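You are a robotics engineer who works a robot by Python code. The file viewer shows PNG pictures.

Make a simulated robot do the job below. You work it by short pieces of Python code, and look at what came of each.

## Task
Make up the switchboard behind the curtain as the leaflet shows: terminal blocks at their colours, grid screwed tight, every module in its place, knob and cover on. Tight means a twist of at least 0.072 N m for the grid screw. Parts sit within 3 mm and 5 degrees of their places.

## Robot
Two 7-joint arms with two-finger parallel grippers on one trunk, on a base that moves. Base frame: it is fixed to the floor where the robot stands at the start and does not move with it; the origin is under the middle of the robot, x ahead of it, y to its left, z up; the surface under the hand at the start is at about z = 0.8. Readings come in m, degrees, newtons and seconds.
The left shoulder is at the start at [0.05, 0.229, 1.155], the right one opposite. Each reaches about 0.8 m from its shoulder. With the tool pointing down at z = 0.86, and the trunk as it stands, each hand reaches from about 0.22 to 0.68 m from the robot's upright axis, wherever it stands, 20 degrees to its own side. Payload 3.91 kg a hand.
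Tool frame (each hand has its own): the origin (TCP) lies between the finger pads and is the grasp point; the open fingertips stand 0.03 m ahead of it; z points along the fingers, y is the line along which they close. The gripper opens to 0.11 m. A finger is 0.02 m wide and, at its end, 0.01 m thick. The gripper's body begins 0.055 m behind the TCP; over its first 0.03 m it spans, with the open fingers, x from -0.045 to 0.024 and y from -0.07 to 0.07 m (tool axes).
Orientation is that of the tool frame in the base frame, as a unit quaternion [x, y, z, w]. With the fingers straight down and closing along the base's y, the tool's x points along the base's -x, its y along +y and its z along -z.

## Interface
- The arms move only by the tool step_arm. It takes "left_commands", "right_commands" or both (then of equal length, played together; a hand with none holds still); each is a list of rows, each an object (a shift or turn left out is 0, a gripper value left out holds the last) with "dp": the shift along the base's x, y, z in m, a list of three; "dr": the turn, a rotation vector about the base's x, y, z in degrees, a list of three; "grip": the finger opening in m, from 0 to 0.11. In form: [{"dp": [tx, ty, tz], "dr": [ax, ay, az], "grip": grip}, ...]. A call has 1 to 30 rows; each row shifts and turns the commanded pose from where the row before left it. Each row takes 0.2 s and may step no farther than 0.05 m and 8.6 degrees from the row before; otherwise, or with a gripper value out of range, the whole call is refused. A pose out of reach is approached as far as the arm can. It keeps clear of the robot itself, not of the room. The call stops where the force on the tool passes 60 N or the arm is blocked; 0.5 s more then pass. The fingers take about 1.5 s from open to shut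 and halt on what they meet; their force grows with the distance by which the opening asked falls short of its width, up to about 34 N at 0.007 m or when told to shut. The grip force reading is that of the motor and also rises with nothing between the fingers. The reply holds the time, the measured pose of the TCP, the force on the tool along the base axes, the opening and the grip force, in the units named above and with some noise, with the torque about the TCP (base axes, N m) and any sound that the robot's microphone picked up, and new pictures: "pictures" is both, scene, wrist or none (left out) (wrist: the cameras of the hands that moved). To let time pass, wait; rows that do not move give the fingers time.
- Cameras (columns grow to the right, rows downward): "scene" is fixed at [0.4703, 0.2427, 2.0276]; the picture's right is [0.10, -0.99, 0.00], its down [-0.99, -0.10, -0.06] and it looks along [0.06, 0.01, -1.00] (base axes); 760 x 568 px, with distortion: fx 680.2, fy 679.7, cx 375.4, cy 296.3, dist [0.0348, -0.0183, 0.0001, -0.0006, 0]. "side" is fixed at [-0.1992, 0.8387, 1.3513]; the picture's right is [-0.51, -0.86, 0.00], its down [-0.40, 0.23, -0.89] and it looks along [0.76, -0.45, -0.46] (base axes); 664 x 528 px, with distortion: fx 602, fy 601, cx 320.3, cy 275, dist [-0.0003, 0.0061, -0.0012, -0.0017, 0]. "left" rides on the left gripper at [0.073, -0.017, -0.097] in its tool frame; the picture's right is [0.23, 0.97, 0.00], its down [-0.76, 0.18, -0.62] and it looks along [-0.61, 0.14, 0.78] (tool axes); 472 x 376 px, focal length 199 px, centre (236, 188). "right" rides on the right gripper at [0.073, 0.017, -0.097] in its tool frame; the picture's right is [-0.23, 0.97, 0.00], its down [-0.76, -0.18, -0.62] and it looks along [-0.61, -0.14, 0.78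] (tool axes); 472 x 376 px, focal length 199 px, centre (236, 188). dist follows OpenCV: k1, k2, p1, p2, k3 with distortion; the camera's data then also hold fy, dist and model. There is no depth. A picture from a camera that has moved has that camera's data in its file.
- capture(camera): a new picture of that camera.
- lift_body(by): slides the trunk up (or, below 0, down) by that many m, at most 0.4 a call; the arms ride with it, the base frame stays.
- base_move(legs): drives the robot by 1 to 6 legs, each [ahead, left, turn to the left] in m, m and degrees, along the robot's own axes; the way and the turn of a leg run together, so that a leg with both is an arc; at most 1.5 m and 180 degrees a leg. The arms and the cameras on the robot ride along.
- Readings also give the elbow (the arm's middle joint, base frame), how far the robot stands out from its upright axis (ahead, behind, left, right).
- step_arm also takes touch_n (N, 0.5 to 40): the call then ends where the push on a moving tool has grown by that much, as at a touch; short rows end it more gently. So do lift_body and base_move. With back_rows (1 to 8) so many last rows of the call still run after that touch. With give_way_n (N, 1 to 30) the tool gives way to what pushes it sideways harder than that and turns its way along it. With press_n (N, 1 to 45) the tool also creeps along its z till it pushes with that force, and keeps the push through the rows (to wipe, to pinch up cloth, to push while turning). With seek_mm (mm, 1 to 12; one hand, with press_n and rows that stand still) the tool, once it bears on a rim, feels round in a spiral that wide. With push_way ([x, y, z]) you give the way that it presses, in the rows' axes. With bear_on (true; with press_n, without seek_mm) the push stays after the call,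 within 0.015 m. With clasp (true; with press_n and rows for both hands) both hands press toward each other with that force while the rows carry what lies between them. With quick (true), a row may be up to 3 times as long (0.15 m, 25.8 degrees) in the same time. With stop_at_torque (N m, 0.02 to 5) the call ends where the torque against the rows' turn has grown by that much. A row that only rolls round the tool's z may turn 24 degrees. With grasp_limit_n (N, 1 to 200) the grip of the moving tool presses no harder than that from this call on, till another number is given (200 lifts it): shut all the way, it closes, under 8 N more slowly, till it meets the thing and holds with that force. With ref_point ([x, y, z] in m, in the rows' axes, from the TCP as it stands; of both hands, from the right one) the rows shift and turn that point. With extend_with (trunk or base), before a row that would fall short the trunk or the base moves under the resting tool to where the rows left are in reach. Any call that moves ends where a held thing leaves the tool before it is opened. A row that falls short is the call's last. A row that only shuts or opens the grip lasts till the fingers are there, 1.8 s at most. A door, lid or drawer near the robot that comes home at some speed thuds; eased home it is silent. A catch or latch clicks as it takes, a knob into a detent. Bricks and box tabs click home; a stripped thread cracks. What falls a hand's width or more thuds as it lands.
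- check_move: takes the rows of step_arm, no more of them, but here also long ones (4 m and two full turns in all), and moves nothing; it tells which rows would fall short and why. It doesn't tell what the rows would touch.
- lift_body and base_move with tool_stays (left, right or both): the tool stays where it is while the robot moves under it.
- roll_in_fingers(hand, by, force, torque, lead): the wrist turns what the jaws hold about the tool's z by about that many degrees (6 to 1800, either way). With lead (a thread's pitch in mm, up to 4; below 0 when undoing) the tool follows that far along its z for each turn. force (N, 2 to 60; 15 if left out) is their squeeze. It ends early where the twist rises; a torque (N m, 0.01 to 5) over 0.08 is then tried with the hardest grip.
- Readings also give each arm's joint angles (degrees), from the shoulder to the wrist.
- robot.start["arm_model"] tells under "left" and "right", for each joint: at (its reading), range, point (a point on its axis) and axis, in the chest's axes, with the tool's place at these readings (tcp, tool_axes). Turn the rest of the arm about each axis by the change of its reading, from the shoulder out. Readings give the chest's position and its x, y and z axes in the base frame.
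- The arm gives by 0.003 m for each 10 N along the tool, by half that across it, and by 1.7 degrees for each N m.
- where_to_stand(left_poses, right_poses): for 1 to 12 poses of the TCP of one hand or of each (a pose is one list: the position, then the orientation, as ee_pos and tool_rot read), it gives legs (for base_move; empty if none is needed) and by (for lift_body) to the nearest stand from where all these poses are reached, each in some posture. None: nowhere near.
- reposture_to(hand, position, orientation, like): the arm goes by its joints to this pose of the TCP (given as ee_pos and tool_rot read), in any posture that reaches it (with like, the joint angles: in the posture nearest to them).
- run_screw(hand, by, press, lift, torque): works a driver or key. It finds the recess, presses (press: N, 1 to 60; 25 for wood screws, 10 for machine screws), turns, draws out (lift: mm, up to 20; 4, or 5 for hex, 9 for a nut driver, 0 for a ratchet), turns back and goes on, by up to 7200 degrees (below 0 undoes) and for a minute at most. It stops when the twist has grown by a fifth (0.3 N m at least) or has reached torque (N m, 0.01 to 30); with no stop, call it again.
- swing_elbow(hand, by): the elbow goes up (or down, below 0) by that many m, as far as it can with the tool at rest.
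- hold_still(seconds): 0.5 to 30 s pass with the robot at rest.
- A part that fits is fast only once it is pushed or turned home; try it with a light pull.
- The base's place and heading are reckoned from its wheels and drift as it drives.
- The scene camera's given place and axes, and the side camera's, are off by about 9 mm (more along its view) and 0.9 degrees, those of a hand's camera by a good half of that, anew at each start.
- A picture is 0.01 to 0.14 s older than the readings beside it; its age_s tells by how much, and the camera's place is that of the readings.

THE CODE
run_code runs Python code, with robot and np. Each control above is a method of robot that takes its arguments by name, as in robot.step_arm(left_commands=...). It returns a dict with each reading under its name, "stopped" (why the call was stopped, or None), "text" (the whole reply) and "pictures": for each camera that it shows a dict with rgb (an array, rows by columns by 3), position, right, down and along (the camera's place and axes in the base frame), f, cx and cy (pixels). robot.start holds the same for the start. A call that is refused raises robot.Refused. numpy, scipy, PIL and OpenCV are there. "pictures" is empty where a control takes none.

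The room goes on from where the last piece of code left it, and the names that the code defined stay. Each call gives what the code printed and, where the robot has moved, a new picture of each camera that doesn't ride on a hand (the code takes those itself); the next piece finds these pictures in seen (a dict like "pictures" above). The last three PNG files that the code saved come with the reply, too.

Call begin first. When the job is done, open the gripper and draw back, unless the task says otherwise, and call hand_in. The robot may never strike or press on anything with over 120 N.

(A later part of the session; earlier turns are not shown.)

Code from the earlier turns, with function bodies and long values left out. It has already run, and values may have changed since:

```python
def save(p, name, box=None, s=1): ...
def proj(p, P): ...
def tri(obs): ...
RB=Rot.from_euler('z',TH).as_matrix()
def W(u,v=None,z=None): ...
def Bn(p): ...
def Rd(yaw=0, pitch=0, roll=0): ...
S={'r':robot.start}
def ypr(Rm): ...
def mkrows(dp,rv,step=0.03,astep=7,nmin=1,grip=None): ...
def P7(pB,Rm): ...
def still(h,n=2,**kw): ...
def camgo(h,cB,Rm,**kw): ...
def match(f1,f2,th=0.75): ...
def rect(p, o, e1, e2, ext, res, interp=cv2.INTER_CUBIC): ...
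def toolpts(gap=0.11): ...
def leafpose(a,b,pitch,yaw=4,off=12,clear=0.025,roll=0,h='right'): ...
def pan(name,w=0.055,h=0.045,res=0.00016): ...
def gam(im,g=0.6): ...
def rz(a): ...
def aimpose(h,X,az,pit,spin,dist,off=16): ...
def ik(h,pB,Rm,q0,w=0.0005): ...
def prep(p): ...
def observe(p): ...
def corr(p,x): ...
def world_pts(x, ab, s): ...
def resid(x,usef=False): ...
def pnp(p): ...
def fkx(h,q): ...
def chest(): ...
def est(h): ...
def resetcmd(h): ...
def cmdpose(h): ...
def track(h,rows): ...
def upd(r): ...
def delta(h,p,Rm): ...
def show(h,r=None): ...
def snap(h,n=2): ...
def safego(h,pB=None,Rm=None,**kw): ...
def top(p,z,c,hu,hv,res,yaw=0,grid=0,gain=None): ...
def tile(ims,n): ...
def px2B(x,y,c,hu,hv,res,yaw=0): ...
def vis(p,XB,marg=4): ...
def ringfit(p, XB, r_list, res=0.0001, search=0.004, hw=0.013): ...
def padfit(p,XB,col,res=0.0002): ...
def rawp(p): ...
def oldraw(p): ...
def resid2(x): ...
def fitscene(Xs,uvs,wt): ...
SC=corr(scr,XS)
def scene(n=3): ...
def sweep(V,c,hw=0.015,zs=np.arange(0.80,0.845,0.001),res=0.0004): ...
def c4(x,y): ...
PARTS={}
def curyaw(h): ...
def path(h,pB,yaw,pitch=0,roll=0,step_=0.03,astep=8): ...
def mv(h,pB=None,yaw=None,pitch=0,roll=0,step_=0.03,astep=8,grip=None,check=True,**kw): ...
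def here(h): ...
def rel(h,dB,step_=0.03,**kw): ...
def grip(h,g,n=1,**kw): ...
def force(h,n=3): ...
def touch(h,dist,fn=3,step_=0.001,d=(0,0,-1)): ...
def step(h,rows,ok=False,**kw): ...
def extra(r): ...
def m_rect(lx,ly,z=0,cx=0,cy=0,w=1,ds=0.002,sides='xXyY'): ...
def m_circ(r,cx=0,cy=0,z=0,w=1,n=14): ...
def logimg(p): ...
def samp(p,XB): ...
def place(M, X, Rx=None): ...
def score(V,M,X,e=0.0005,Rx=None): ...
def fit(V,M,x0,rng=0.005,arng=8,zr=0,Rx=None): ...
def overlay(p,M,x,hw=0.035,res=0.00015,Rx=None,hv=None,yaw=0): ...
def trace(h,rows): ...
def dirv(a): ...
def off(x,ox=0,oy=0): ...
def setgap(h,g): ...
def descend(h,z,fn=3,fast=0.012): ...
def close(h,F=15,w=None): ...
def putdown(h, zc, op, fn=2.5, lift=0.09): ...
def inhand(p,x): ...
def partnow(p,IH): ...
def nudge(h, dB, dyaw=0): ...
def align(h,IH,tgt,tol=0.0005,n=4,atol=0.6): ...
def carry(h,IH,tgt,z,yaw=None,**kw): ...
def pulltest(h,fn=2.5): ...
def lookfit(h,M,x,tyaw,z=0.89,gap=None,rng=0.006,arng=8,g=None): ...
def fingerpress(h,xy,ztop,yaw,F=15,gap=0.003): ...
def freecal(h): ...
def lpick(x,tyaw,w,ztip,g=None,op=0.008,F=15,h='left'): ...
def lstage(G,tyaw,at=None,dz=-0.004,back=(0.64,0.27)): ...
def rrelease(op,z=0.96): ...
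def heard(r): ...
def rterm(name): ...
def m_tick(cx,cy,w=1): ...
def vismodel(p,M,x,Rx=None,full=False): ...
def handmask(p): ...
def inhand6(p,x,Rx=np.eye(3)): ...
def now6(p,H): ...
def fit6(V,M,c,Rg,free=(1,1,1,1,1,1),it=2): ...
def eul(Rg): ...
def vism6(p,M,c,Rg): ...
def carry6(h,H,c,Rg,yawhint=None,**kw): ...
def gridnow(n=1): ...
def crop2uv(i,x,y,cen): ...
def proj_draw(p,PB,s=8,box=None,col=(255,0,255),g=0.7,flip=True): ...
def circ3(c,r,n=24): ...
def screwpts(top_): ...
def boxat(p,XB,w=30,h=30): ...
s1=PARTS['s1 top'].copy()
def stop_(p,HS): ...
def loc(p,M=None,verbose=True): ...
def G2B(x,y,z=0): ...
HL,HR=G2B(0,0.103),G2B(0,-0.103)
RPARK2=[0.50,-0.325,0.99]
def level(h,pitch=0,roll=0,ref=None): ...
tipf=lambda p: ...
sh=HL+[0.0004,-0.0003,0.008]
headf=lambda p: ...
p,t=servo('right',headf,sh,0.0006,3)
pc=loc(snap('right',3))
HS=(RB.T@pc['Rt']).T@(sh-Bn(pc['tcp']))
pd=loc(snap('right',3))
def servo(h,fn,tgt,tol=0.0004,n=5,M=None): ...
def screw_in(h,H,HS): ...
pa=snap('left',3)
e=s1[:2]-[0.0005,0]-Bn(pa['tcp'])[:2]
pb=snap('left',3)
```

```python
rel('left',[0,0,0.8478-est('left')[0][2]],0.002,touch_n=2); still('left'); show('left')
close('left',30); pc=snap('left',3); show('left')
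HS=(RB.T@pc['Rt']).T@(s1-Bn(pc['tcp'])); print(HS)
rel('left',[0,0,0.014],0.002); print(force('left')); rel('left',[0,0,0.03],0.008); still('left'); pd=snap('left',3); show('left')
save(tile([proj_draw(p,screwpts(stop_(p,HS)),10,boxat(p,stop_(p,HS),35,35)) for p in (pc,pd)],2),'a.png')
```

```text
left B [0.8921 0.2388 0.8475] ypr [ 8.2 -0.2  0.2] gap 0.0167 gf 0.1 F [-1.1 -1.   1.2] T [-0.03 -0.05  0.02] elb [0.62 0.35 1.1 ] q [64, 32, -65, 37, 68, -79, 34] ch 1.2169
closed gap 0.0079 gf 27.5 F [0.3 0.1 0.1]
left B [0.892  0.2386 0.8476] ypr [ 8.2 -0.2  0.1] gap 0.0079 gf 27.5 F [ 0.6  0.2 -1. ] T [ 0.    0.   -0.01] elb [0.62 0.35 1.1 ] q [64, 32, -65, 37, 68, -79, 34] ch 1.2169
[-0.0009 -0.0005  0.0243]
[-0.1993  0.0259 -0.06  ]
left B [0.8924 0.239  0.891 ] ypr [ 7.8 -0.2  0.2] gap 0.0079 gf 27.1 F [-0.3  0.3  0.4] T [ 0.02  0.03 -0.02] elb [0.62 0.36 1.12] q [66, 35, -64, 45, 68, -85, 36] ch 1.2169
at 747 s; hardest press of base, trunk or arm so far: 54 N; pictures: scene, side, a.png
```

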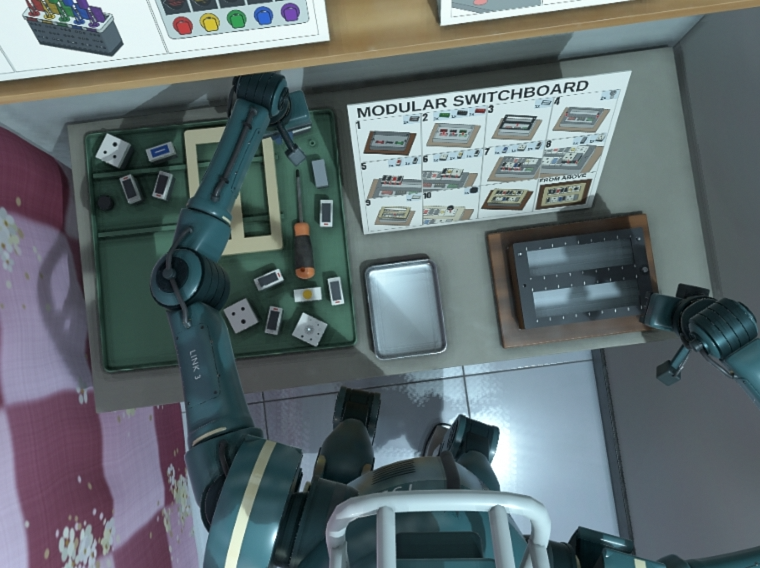

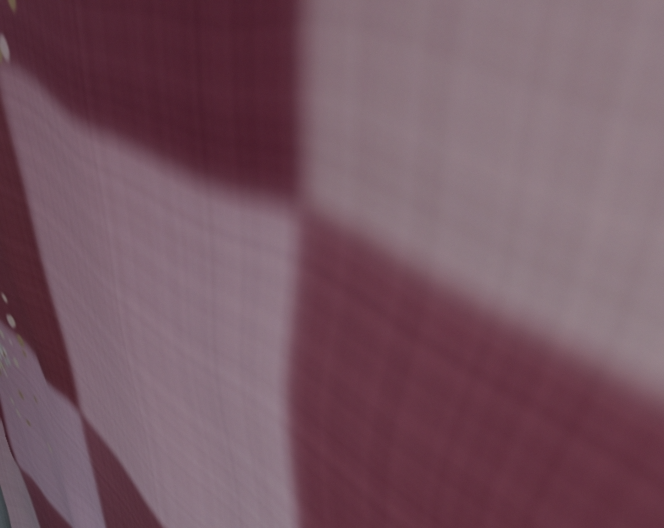

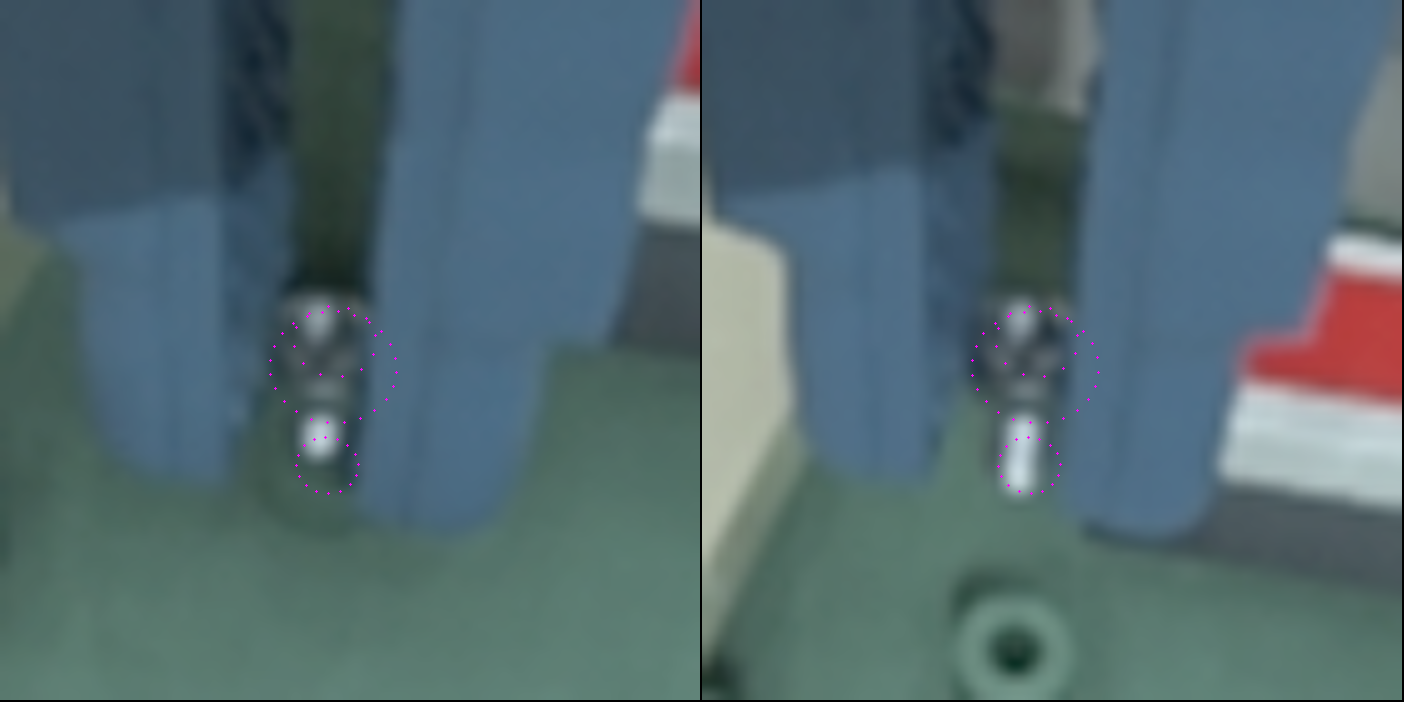

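```python
HS=np.array([-0.0009,0.0001,0.0243])
rel('left',[0,0,0.04],0.02); mv('left',[0.68,0.24,0.95],-20); mv('left',[0.58,0.0,0.95],-90); mv('left',[HL[0],HL[1],0.95],-90,step_=0.02)
mv('left',[HL[0],HL[1]+0.0009,0.923],-90,step_=0.005,touch_n=2); still('left'); level('left')
d=screw_in('left',HL,HS)
```

```text
servo err mm [-0.4   0.99] height 9.1 ypr [-89.97  -0.     0.1 ]
 servo err mm [-0.79  0.62] height 9.1 ypr [-90.     0.01   0.12]
 servo err mm [-0.31 -0.44] height 8.6 ypr [-90.    -0.     0.05]
 servo err mm [ 0.15 -0.42] height 3.0 ypr [-89.98  -0.03   0.03]
   >> stopped in row 22 (left hand): touch
  loc mm [ 0.02 -0.24 -0.16] n 35 s 1.76
tip [-0.0009  0.0003 -0.0076] [ 0.6353 -0.5791 -0.07  ]
left B [ 0.5723 -0.1412  0.9071] ypr [-90.    0.2   0.2] gap 0.0079 gf 27.6 F [ 0.6 -1.7 -1.2] T [-0.08 -0.04  0.  ] elb [0.58 0.16 1.1 ] q [68, -4, -83, 72, 67, -90, 6] ch 1.2125
at 770 s; hardest press of base, trunk or arm so far: 54 N; pictures: scene, side, a.png
```

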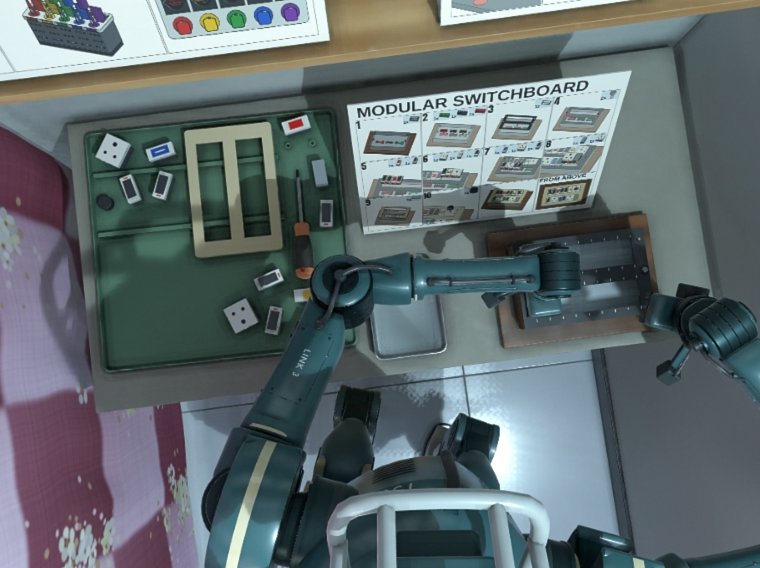

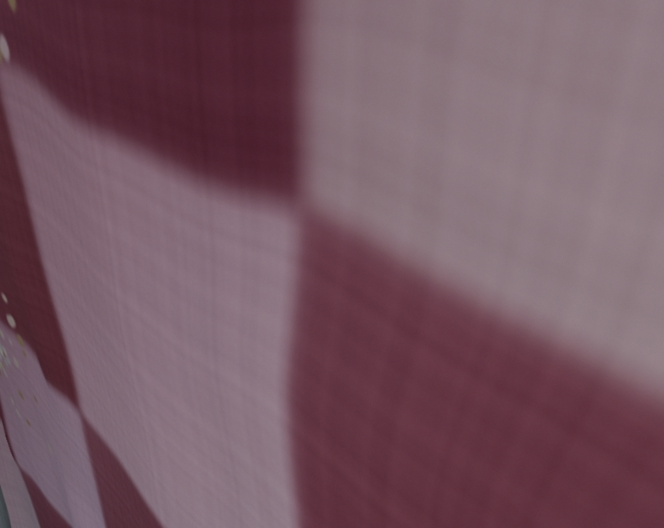

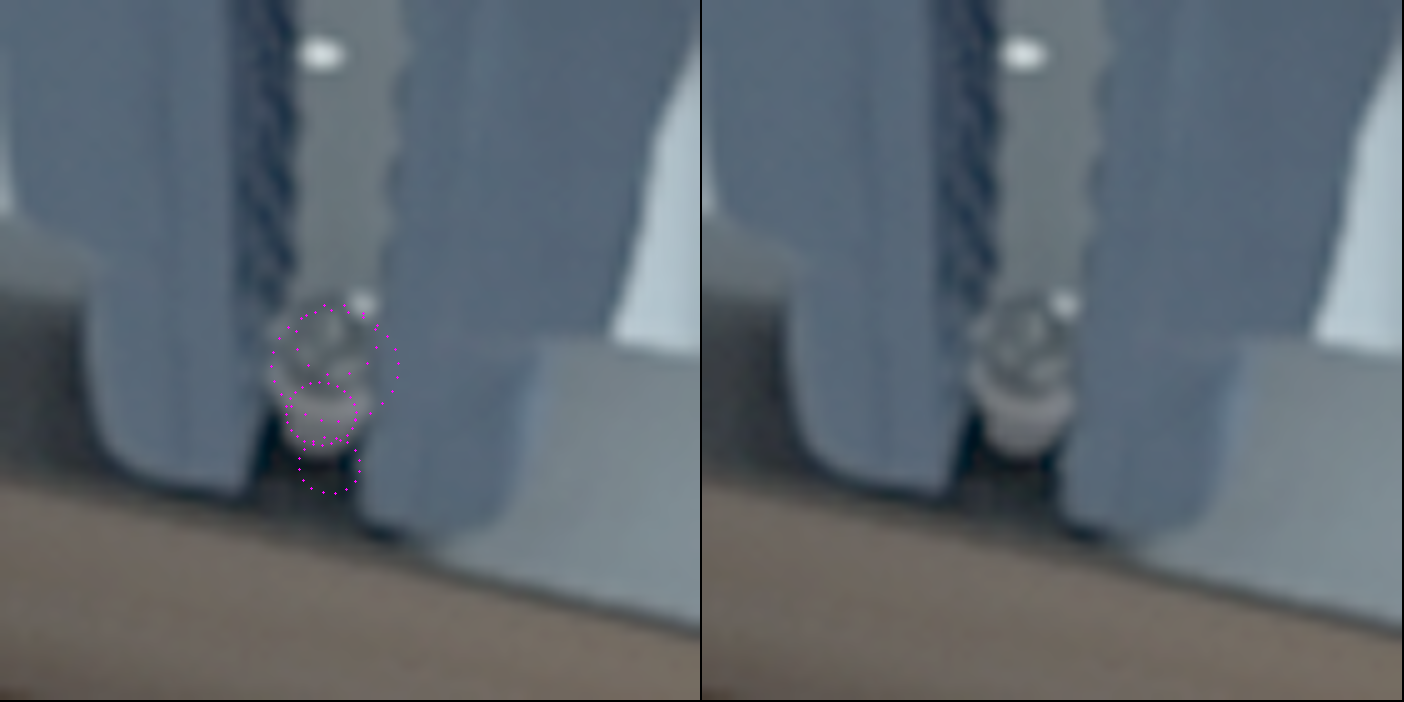

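```python
rel('left',[0.0006,-0.0005,-0.0005],0.002); st=touch('left',0.0045,2.5,0.0005); p=loc(snap('left',2)); print(Bn(p['tcp']+p['Rt']@(HS+[0,0,0.0197]))-HL,force('left'))
grip('left',0.02,1); rel('left',[0,0,0.02],0.004); still('left'); p=loc(snap('left',3)); t=HL+[0,0,0.008]
im0=proj_draw(p,np.vstack([screwpts(t)[:36],circ3(HL,0.00275)]),10,boxat(p,t,25,25),g=0.5)
rel('left',[0,0,0.03],0.015); mv('left',[0.6,0.05,0.96],-60); mv('left',[0.68,0.22,0.94],0,grip=0.08)
VD=[]
for pB,yw,pt in [([0.70,0.235,0.90],0,0),([0.78,0.235,0.90],0,0),([0.72,0.235,0.90],-80,15),([0.78,0.24,0.90],-80,20)]:
    mv('left',pB,yw,pt,step_=0.02); still('left'); VD.append(snap('left',3))
save(im0,'a.png')
save(tile([top(p,0.818,(0.74,0.232),0.12,0.04,0.00025,grid=0.01,gain=0.6) for p in VD+[SC]],5),'b.png')
```

```text
>> stopped in row 9 (left hand): touch
  loc mm [ 0.19 -0.62  0.53] n 35 s 1.83
[ 0.     -0.0002 -0.0128] [ 0.1123 -0.0467 -0.27  ]
  loc mm [ 0.44 -1.04  0.48] n 51 s 1.78
at 790 s; hardest press of base, trunk or arm so far: 54 N; pictures: scene, side, a.png, b.png
```

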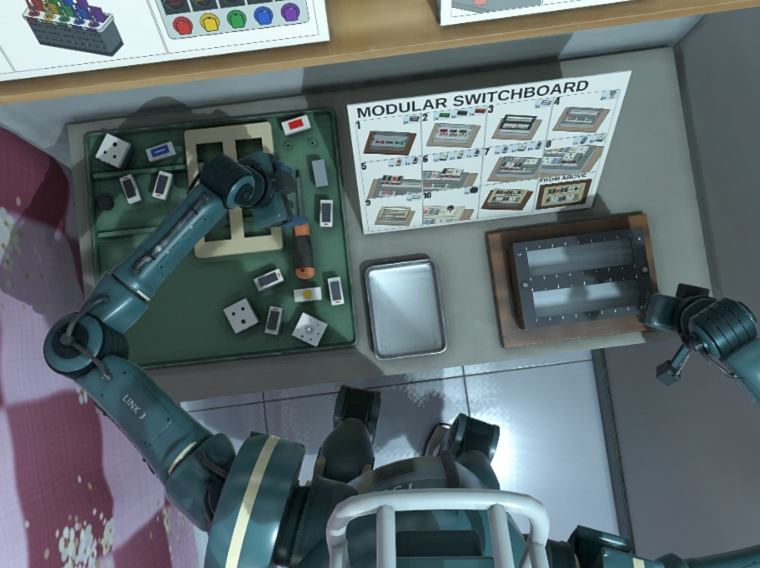

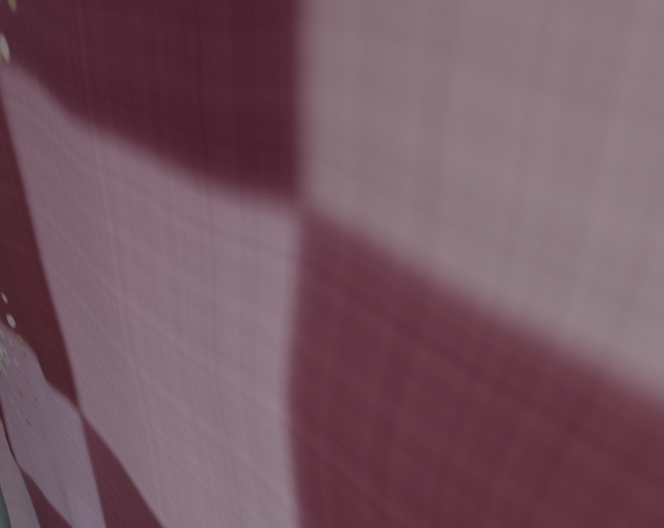

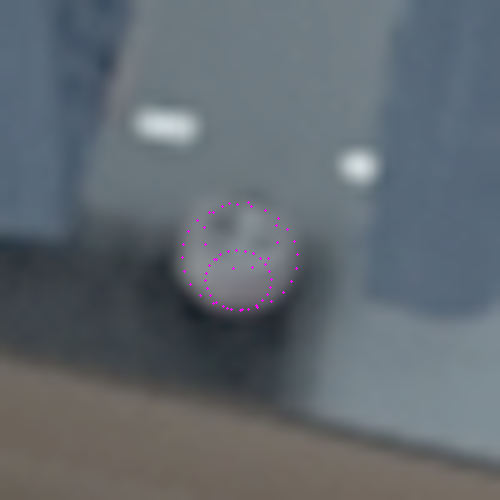

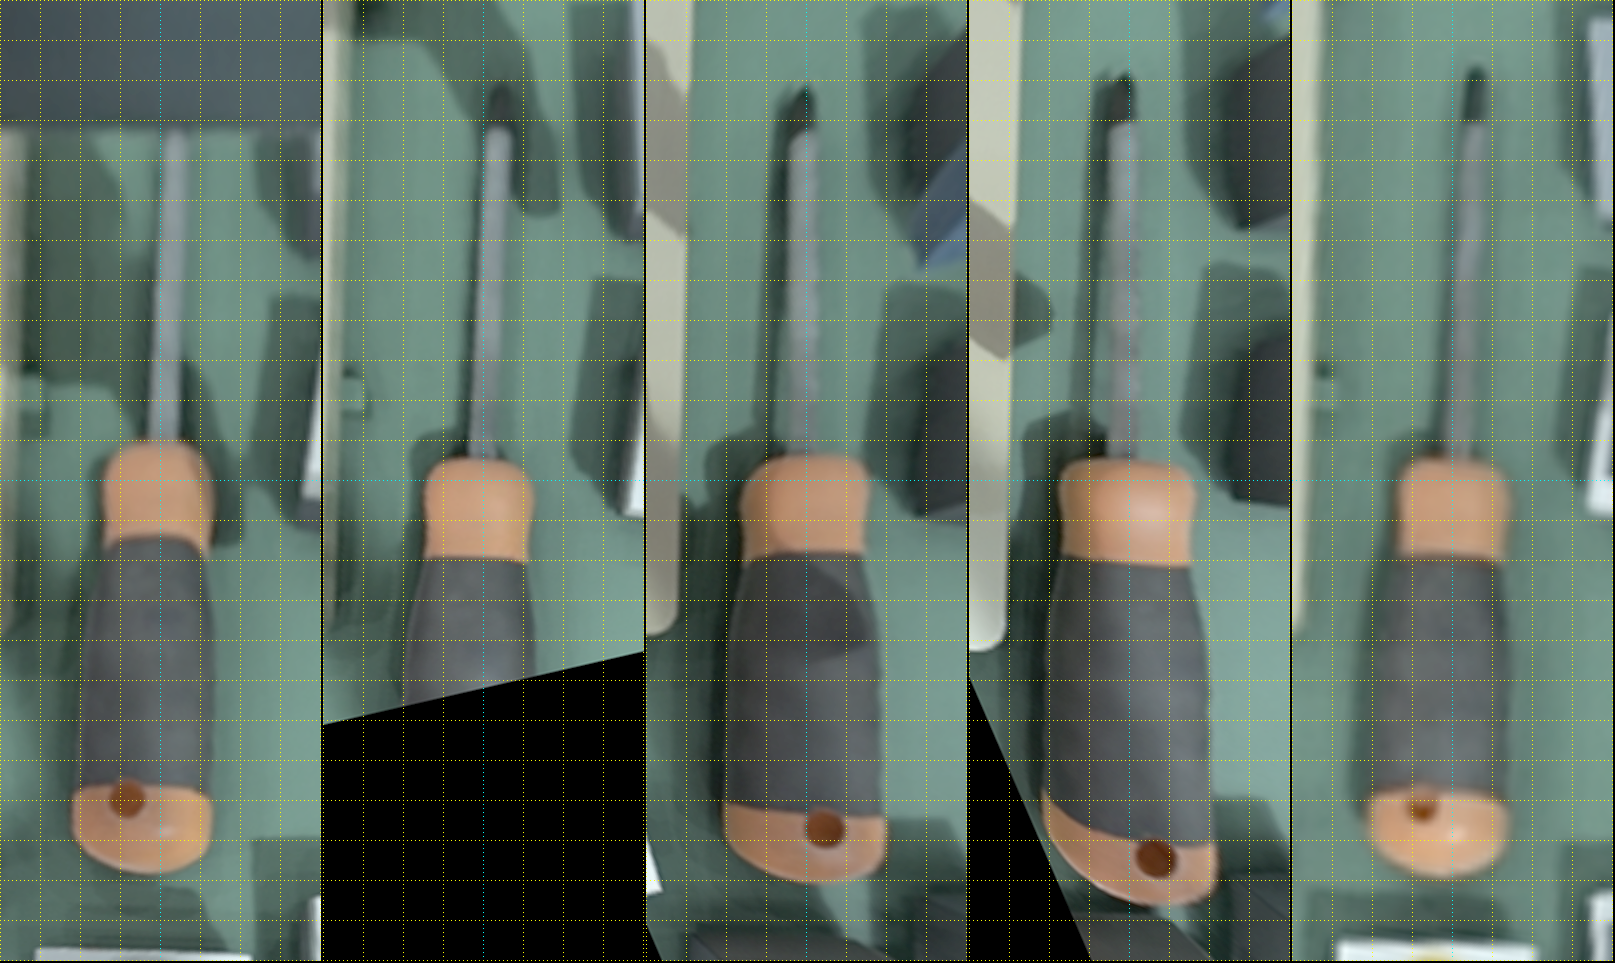

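```python
def r2uv(p,x,y,i): return proj(p,W(np.r_[px2B(x-323*i,y,(0.74,0.232),0.12,0.04,0.00025),0.818]))
VV=VD+[SC]
for nm,pts in (('band',{1:(498,128),2:(802,130),3:(1124,122),4:(1473,122)}),('base',{0:(164,445),1:(481,455),2:(802,452),3:(1122,455)}),('tip',{1:(501,87),2:(806,88),3:(1124,74)})):
    X,e=tri([(VV[i],r2uv(VV[i],*xy,i)) for i,xy in pts.items()]); print(nm,Bn(X),e); PARTS['d'+nm]=Bn(X)
ax=PARTS['dband']-PARTS['dbase']; ax/=np.linalg.norm(ax); print(ax,np.degrees(np.arcsin(ax[2])),np.degrees(np.arctan2(ax[1],ax[0])))
print(robot.where_to_stand(left_poses=[P7([0.73,0.232,0.845],Rd(-183,4)),P7([0.57,0.0,0.98],Rd(-90,90))],right_poses=[P7([0.57,0,1.03],Rd(-270)),P7([0.573,-0.35,1.05],Rd(-90)),P7([0.573,-0.143,1.05],Rd(-90))])['text'])
```

```text
band [0.8326 0.2283 0.811 ] [array([-0.1, -0.1]), array([-1. ,  0.1]), array([-0.5, -0.2]), array([-0.6, -0.6])]
base [0.747  0.2323 0.8176] [array([ 1.5, -1.2]), array([-0.4,  0.8]), array([-0.3,  0.4]), array([0.6, 1.6])]
tip [0.8454 0.2275 0.8096] [array([-0.3,  0.8]), array([ 0.2, -0.3]), array([-0.8, -0.4])]
[ 0.9959 -0.0467 -0.0779] -4.469657825444448 -2.684191168694602
legs: []
by: 0.0
at 790 s; hardest press of base, trunk or arm so far: 54 N; pictures: scene, side
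```

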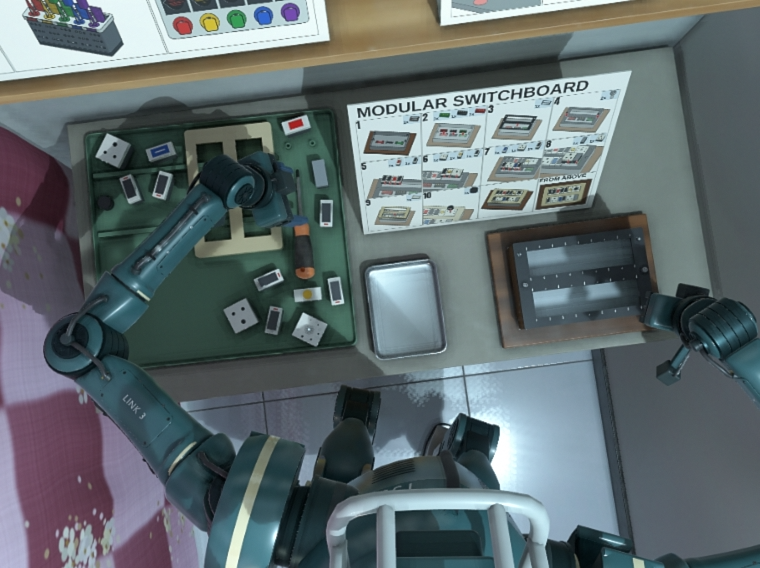

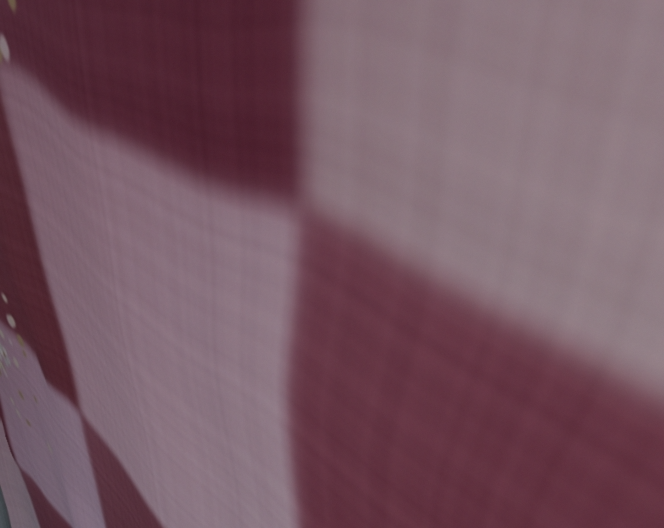

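```python
DAX=ax.copy(); DB=np.array([0.746,0.2323,0.8163]); DG=DB-0.018*DAX; print(DG)
Rg_=RB.T@Rd(-182.7,4.5); print(Rg_[:,0],Rg_[:,2])
TD=DG-0.021*Rg_[:,2]   # fingertips 9 mm past the axis
mv('left',[0.73,0.25,0.93],-90,0); mv('left',[0.73,0.235,0.93],-182.7,4.5,grip=0.035); mv('left',TD-0.04*Rg_[:,2],-182.7,4.5,step_=0.015); setgap('left',0.035); still('left'); show('left')
p=snap('left',3)
def drvpts(B,a):
    a=np.array(a); n1=np.cross(a,[0,0,1.]) if abs(a[2])<0.9 else np.cross(a,[1.,0,0]); n1/=np.linalg.norm(n1); n2=np.cross(a,n1); o=[]
    for s,r in ((0.099,0),(0.087,0.003),(0.05,0.003),(0.002,0.003),(-0.008,0.0135),(-0.025,0.0125),(-0.06,0.0163),(-0.085,0.0168),(-0.103,0)):
        for t in np.linspace(0,2*np.pi,24 if r>0.01 else 10,endpoint=False): o.append(B+a*s+r*(np.cos(t)*n1+np.sin(t)*n2))
    return np.array(o)
save(proj_draw(p,drvpts(DB,DAX),4,(90,0,380,240)),'a.png')
```

```text
[0.7281 0.2331 0.8177]
[ 0.9958 -0.047  -0.0785] [-0.0784  0.0037 -0.9969]
left B [0.7321 0.2329 0.8793] ypr [177.5   4.4  -0. ] gap 0.0359 gf 0.0 F [ 0.2  0.5 -0.1] T [-0.02  0.    0.02] elb [0.58 0.48 1.12] q [60, 57, -75, 95, 77, -83, -124] ch 1.2117
at 796 s; hardest press of base, trunk or arm so far: 54 N; pictures: scene, side, a.png
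```

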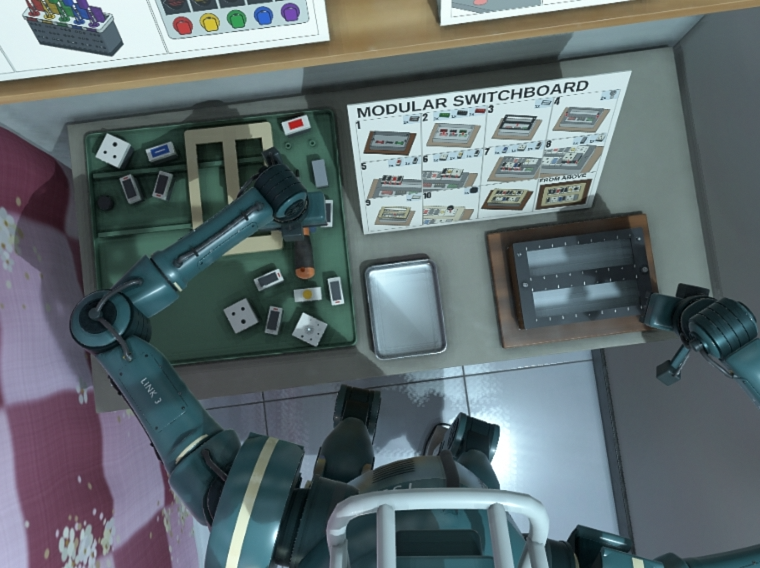

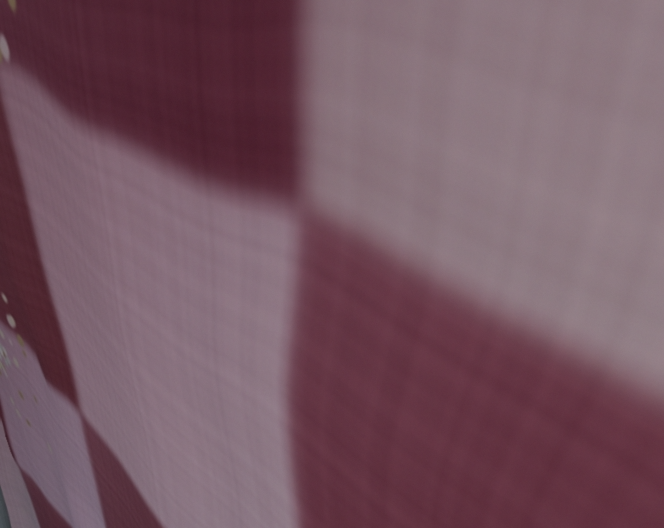

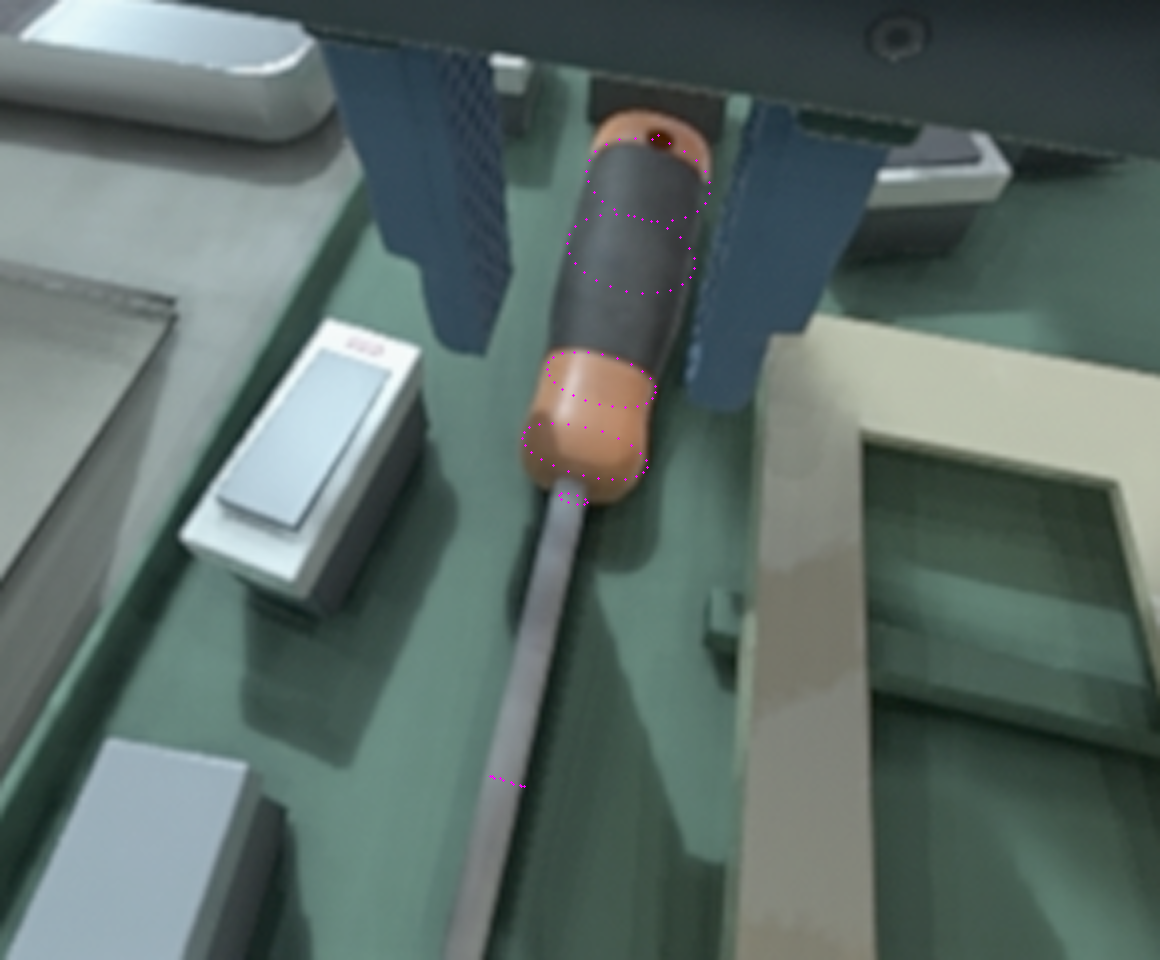

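```python
step('left',mkrows(W(TD-here('left')),np.zeros(3),0.003),touch_n=2.5); still('left'); show('left')
close('left',200); p=snap('left',2); show('left'); LPICK=(Bn(p['tcp']).copy(),p['Rt'].copy())
RtB=RB.T@p['Rt']; HD=(RtB.T@(DB-Bn(p['tcp'])),RtB.T@DAX); print(HD)
rel('left',[0,0,0.02],0.004); rel('left',[0,0,0.09],0.015); print(force('left'),Bn(S['r']['left_wrist_torque'])); p2=snap('left',2)
def drvnow(p,H): return Bn(p['tcp']+p['Rt']@H[0]),Bn(p['Rt']@H[1])
save(tile([proj_draw(q,drvpts(*drvnow(q,HD)),3,(90,0,380,240)) for q in (p,p2)],2),'a.png')
```

```text
left B [0.7297 0.2332 0.8379] ypr [177.6   4.4   0. ] gap 0.0359 gf 0.0 F [-0.2  0.5  0.2] T [-0.01  0.01  0.  ] elb [0.58 0.47 1.11] q [56, 55, -77, 91, 74, -78, -125] ch 1.2142
closed gap 0.0266 gf 34.2 F [ 0.4  0.2 -0.1]
left B [0.7297 0.2331 0.8379] ypr [177.6   4.4   0. ] gap 0.0266 gf 34.2 F [ 0.5 -0.   0.2] T [ 0.05 -0.01  0.02] elb [0.58 0.47 1.11] q [56, 55, -77, 91, 74, -78, -125] ch 1.2142
(array([ 0.0178, -0.0003,  0.0203]), array([1.    , 0.0041, 0.0018]))
[ 0.0301  0.0854 -1.03  ] [-0.012  -0.0075  0.    ]
at 805 s; hardest press of base, trunk or arm so far: 54 N; pictures: scene, side, a.png
```

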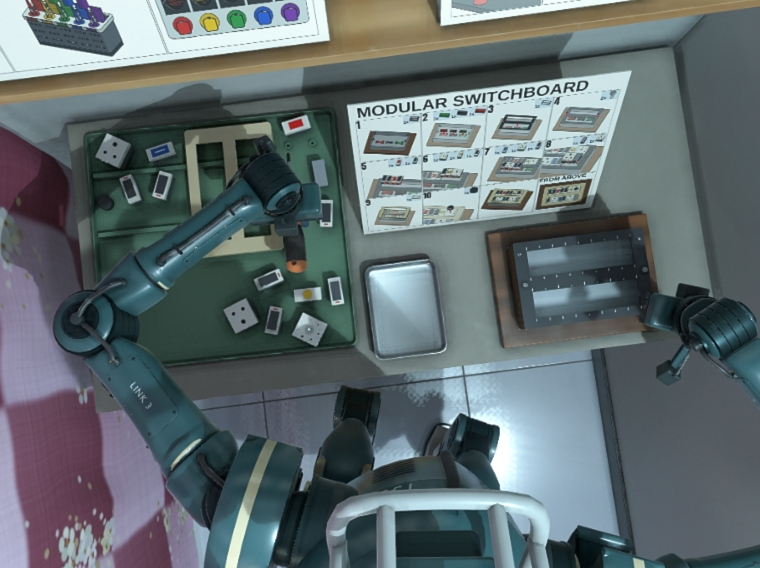

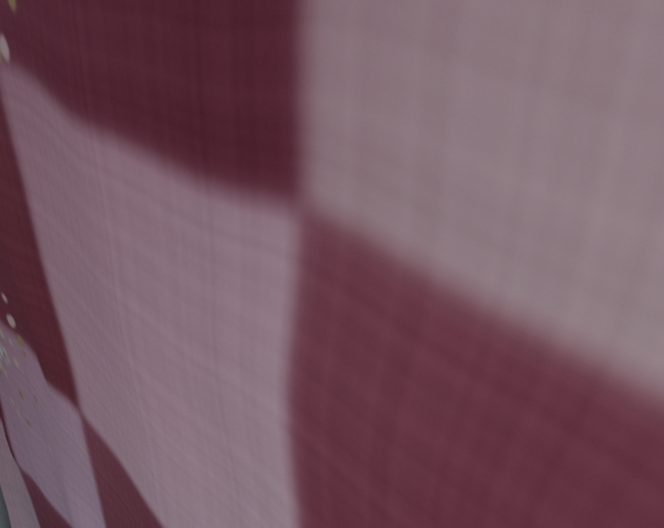

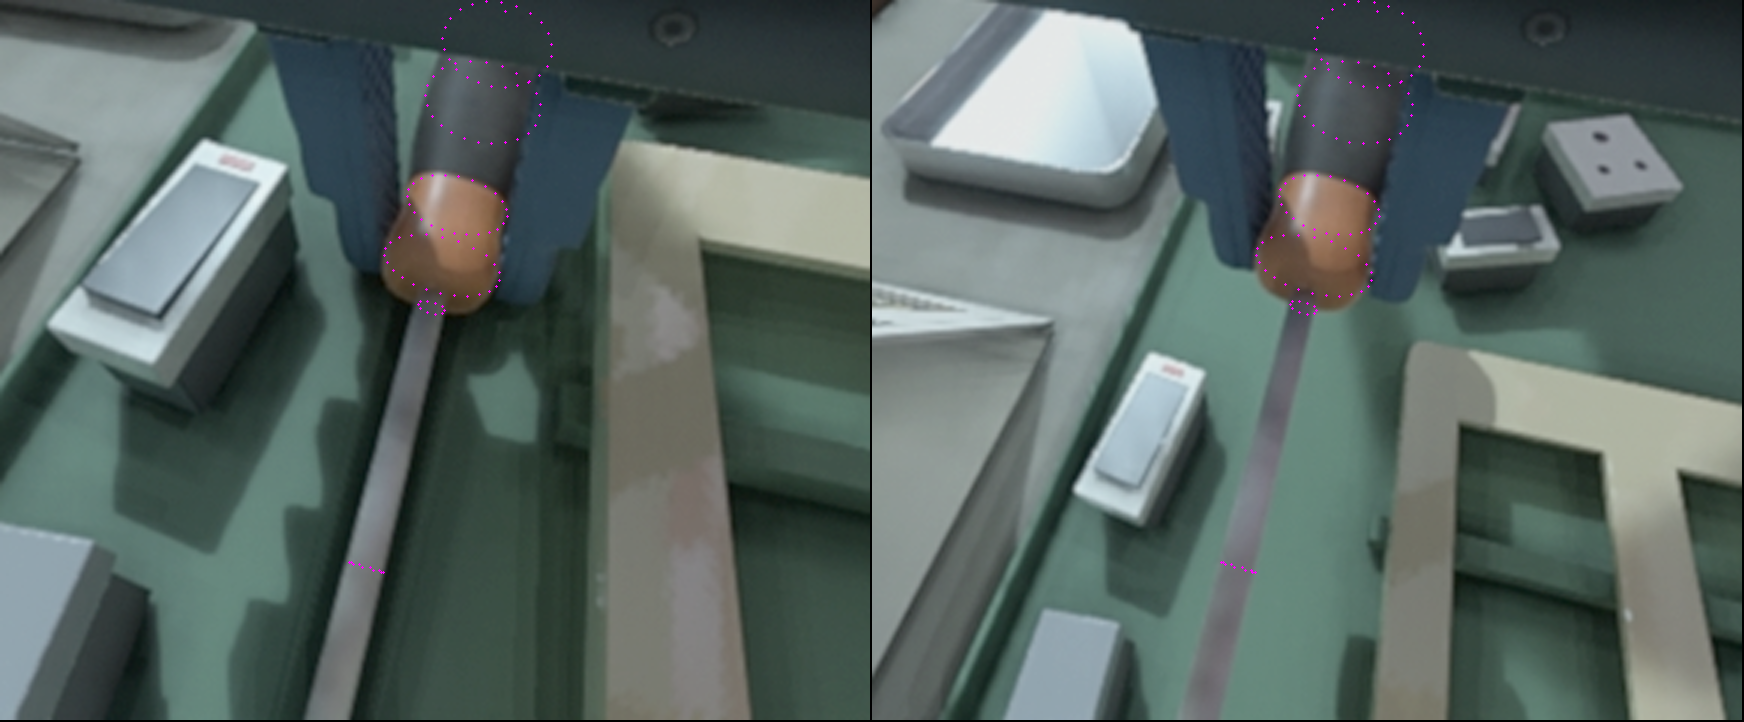

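```python
mv('left',[0.65,0.22,0.98],-135,0); mv('left',[0.60,0.12,0.99],-90,0); mv('left',[0.58,0.06,1.0],-90,60,astep=6); show('left')
RH=Rd(-90,90); safego('left',[0.57,0.0203,0.99],RH,astep=5); still('left'); show('left'); print(RB.T@est('left')[1])
pl=snap('left',2); B_,a_=drvnow(pl,HD); print(B_,a_)
# right camera from the right, then from the front right
mv('right',[0.55,-0.2,1.03],-150,0,grip=0.11); mv('right',[0.57,-0.15,1.02],-270,20); mv('right',[0.57,-0.085,0.98],-270,50,step_=0.015); still('right'); show('right'); pr1=snap('right',3)
save(tile([proj_draw(pr1,drvpts(B_,a_),3,(0,0,472,250))],1),'a.png')
```

```text
left B [0.5812 0.0611 0.9991] ypr [-90.   60.2   0. ] gap 0.0266 gf 33.9 F [ 0.5  0.5 -1.4] T [0.02 0.01 0.01] elb [0.53 0.52 1.1 ] q [37, 65, -59, 132, 75, -30, -13] ch 1.2125
left B [0.5703 0.0215 0.9885] ypr [-40.6  89.8 -49.5] gap 0.0266 gf 34.3 F [-0.6  0.5 -0.2] T [ 0.04 -0.02  0.01] elb [0.45 0.49 0.99] q [6, 46, -37, 120, 122, -21, -82] ch 1.2125
[[-0.0023  1.     -0.0026]
 [ 0.002  -0.0026 -1.    ]
 [-1.     -0.0023 -0.002 ]]
[0.5694 0.0011 0.9704] [ 0.003  -0.0014 -1.    ]
right B [ 0.5709 -0.0859  0.9812] ypr [89.6 50.2  0.3] gap 0.1096 gf 0.0 F [ 0.4 -0.2  0.9] T [ 0.01  0.02 -0.01] elb [ 0.31 -0.38  1.12] q [68, 40, -80, 95, -61, 64, 110] ch 1.2179
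at 822 s; hardest press of base, trunk or arm so far: 54 N; pictures: scene, side, a.png
```

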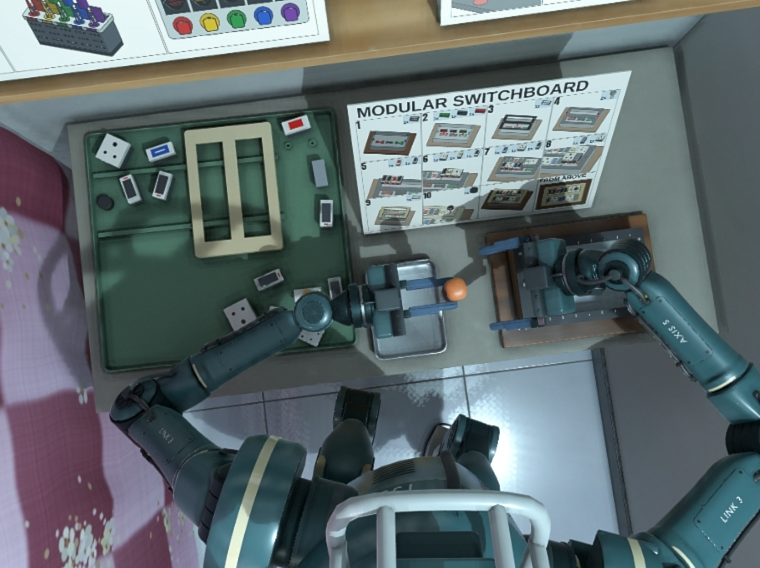

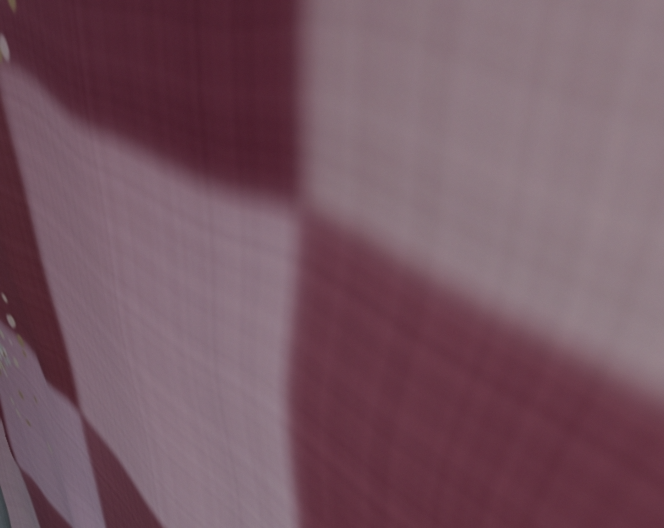

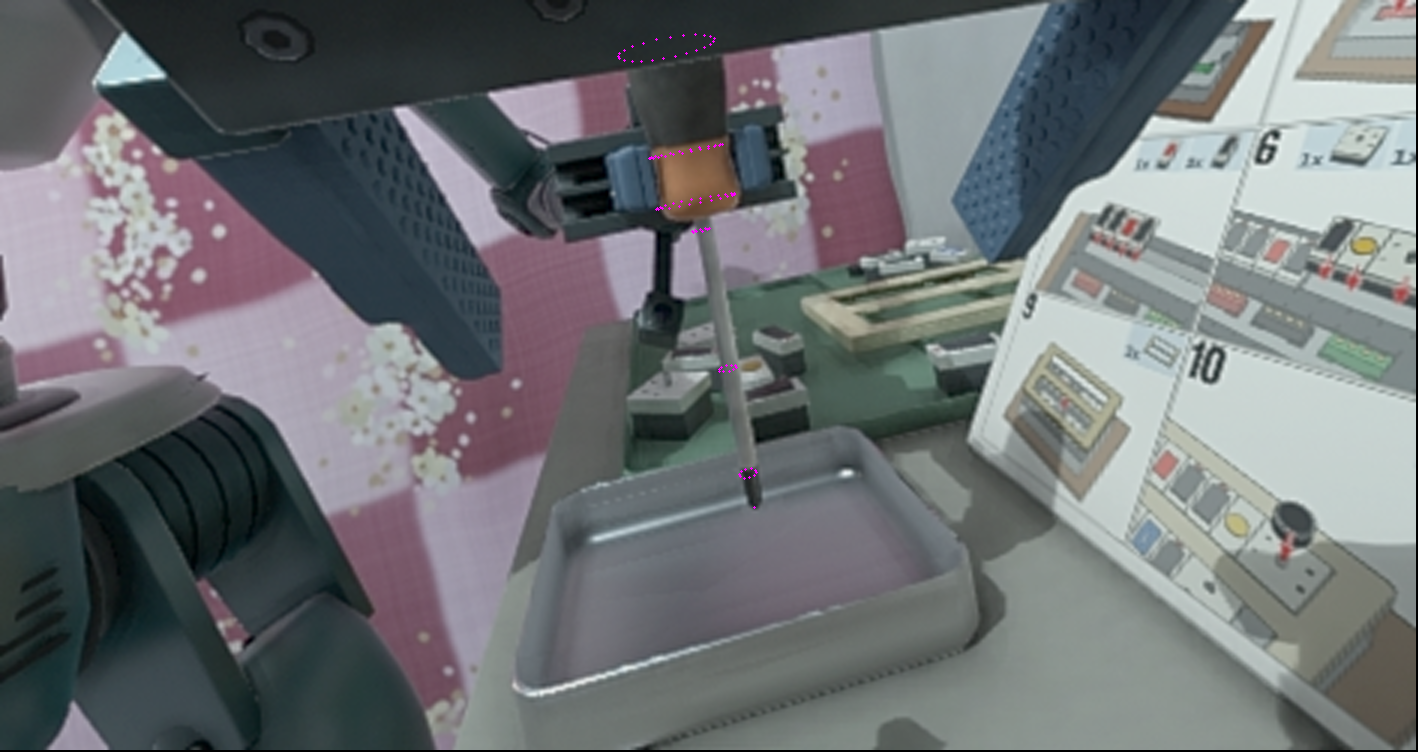

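```python
VH=[pr1]
mv('right',[0.58,-0.10,1.0],-260,30,step_=0.02); mv('right',[0.625,-0.065,0.985],-222,45,step_=0.015); still('right'); show('right'); VH.append(snap('right',3))
mv('right',[0.62,-0.07,1.045],-222,50,step_=0.015); still('right'); VH.append(snap('right',3))
mv('right',[0.58,-0.12,1.05],-200,10,step_=0.02); mv('right',[0.55,-0.13,1.05],-100,0); mv('right',[0.53,-0.10,1.04],-10,10,step_=0.02)
mv('right',[0.51,-0.055,1.0],10,35,step_=0.015); still('right'); show('right'); VH.append(snap('right',3))
PROF=[(s,0.003) for s in np.arange(0.004,0.095,0.003)]+[(-0.008,0.0135),(-0.011,0.0134),(-0.014,0.0131),(-0.03,0.0133),(-0.035,0.0140),(-0.04,0.0148),(-0.045,0.0154),(-0.05,0.0159),(-0.055,0.0162),(-0.06,0.0164),(-0.065,0.0165),(-0.07,0.0166),(-0.075,0.0167),(-0.08,0.0168),(-0.085,0.0168),(-0.09,0.0163)]
PROF=np.array(PROF)
def sil(p,B,a):
    C=B+PROF[:,:1]*a; d=C-Bn(p['position']); n=np.cross(d,a); n/=np.linalg.norm(n,axis=1)[:,None]
    return np.vstack([C+n*PROF[:,1:],C-n*PROF[:,1:]]),np.vstack([n,-n])
def fitdrv(V,B,a):
    from scipy.optimize import minimize
    n1=np.cross(a,[1.,0,0]); n1/=np.linalg.norm(n1); n2=np.cross(a,n1); K=[]
    for p in V:
        uv=proj(p,W(sil(p,B,a)[0])).round().astype(int); k=(uv[:,0]>3)&(uv[:,0]<468)&(uv[:,1]>3)&(uv[:,1]<370); k[k]=handmask(p)[uv[k,1],uv[k,0]]>0; K.append(k)
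    def un(y):
        aa=a+(y[2]*n1+y[3]*n2)*0.01; return B+(y[0]*n1+y[1]*n2)*1e-3,aa/np.linalg.norm(aa)
    def f(y,e):
        t=0
        for p,k in zip(V,K):
            P,N=sil(p,*un(y)); P=P[k];N=N[k]; t+=np.sqrt(np.linalg.norm(samp(p,P+N*e)-samp(p,P-N*e),axis=-1)+0.15).sum()
        return -t/sum(k.sum() for k in K)
    y=np.zeros(4)
    for e in (0.0015,0.0008,0.0005):
        s=minimize(f,y,args=(e,),method='Nelder-Mead',options=dict(initial_simplex=np.vstack([y,y+np.eye(4)*0.8]),xatol=0.02,fatol=1e-5)); y=s.x
    return (*un(y),-s.fun)
pl=snap('left',3)
B2,a2,s=fitdrv(VH,B_,a_); print(B2,a2,s); B2,a2,s=fitdrv(VH+[pl],B_,a_); print(B2,a2,s)
save(tile([proj_draw(p,sil(p,B2,a2)[0],3.5,(150,0,330,240)) for p in VH[1:]],3),'a.png')
```

```text
right B [ 0.6242 -0.065   0.986 ] ypr [137.9  45.1  -0.2] gap 0.1096 gf 0.0 F [ 0.6 -0.5 -0.1] T [-0.01  0.02  0.  ] elb [ 0.44 -0.24  1.15] q [78, 5, -85, 48, -61, 105, 66] ch 1.2179
right B [ 0.5096 -0.0561  1.0001] ypr [10.1 34.9 -0.1] gap 0.1096 gf 0.1 F [-0.3 -0.4 -0.4] T [-0.02  0.    0.01] elb [ 0.34 -0.37  1.18] q [84, 35, -99, 139, -137, 76, -102] ch 1.2143
[0.5703 0.0003 0.9704] [ 0.0016  0.0224 -0.9997] 1.3517567727844046
[0.5696 0.0008 0.9704] [ 0.0077  0.0132 -0.9999] 1.2956699319081764
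at 836 s; hardest press of base, trunk or arm so far: 54 N; pictures: scene, side, a.png
```

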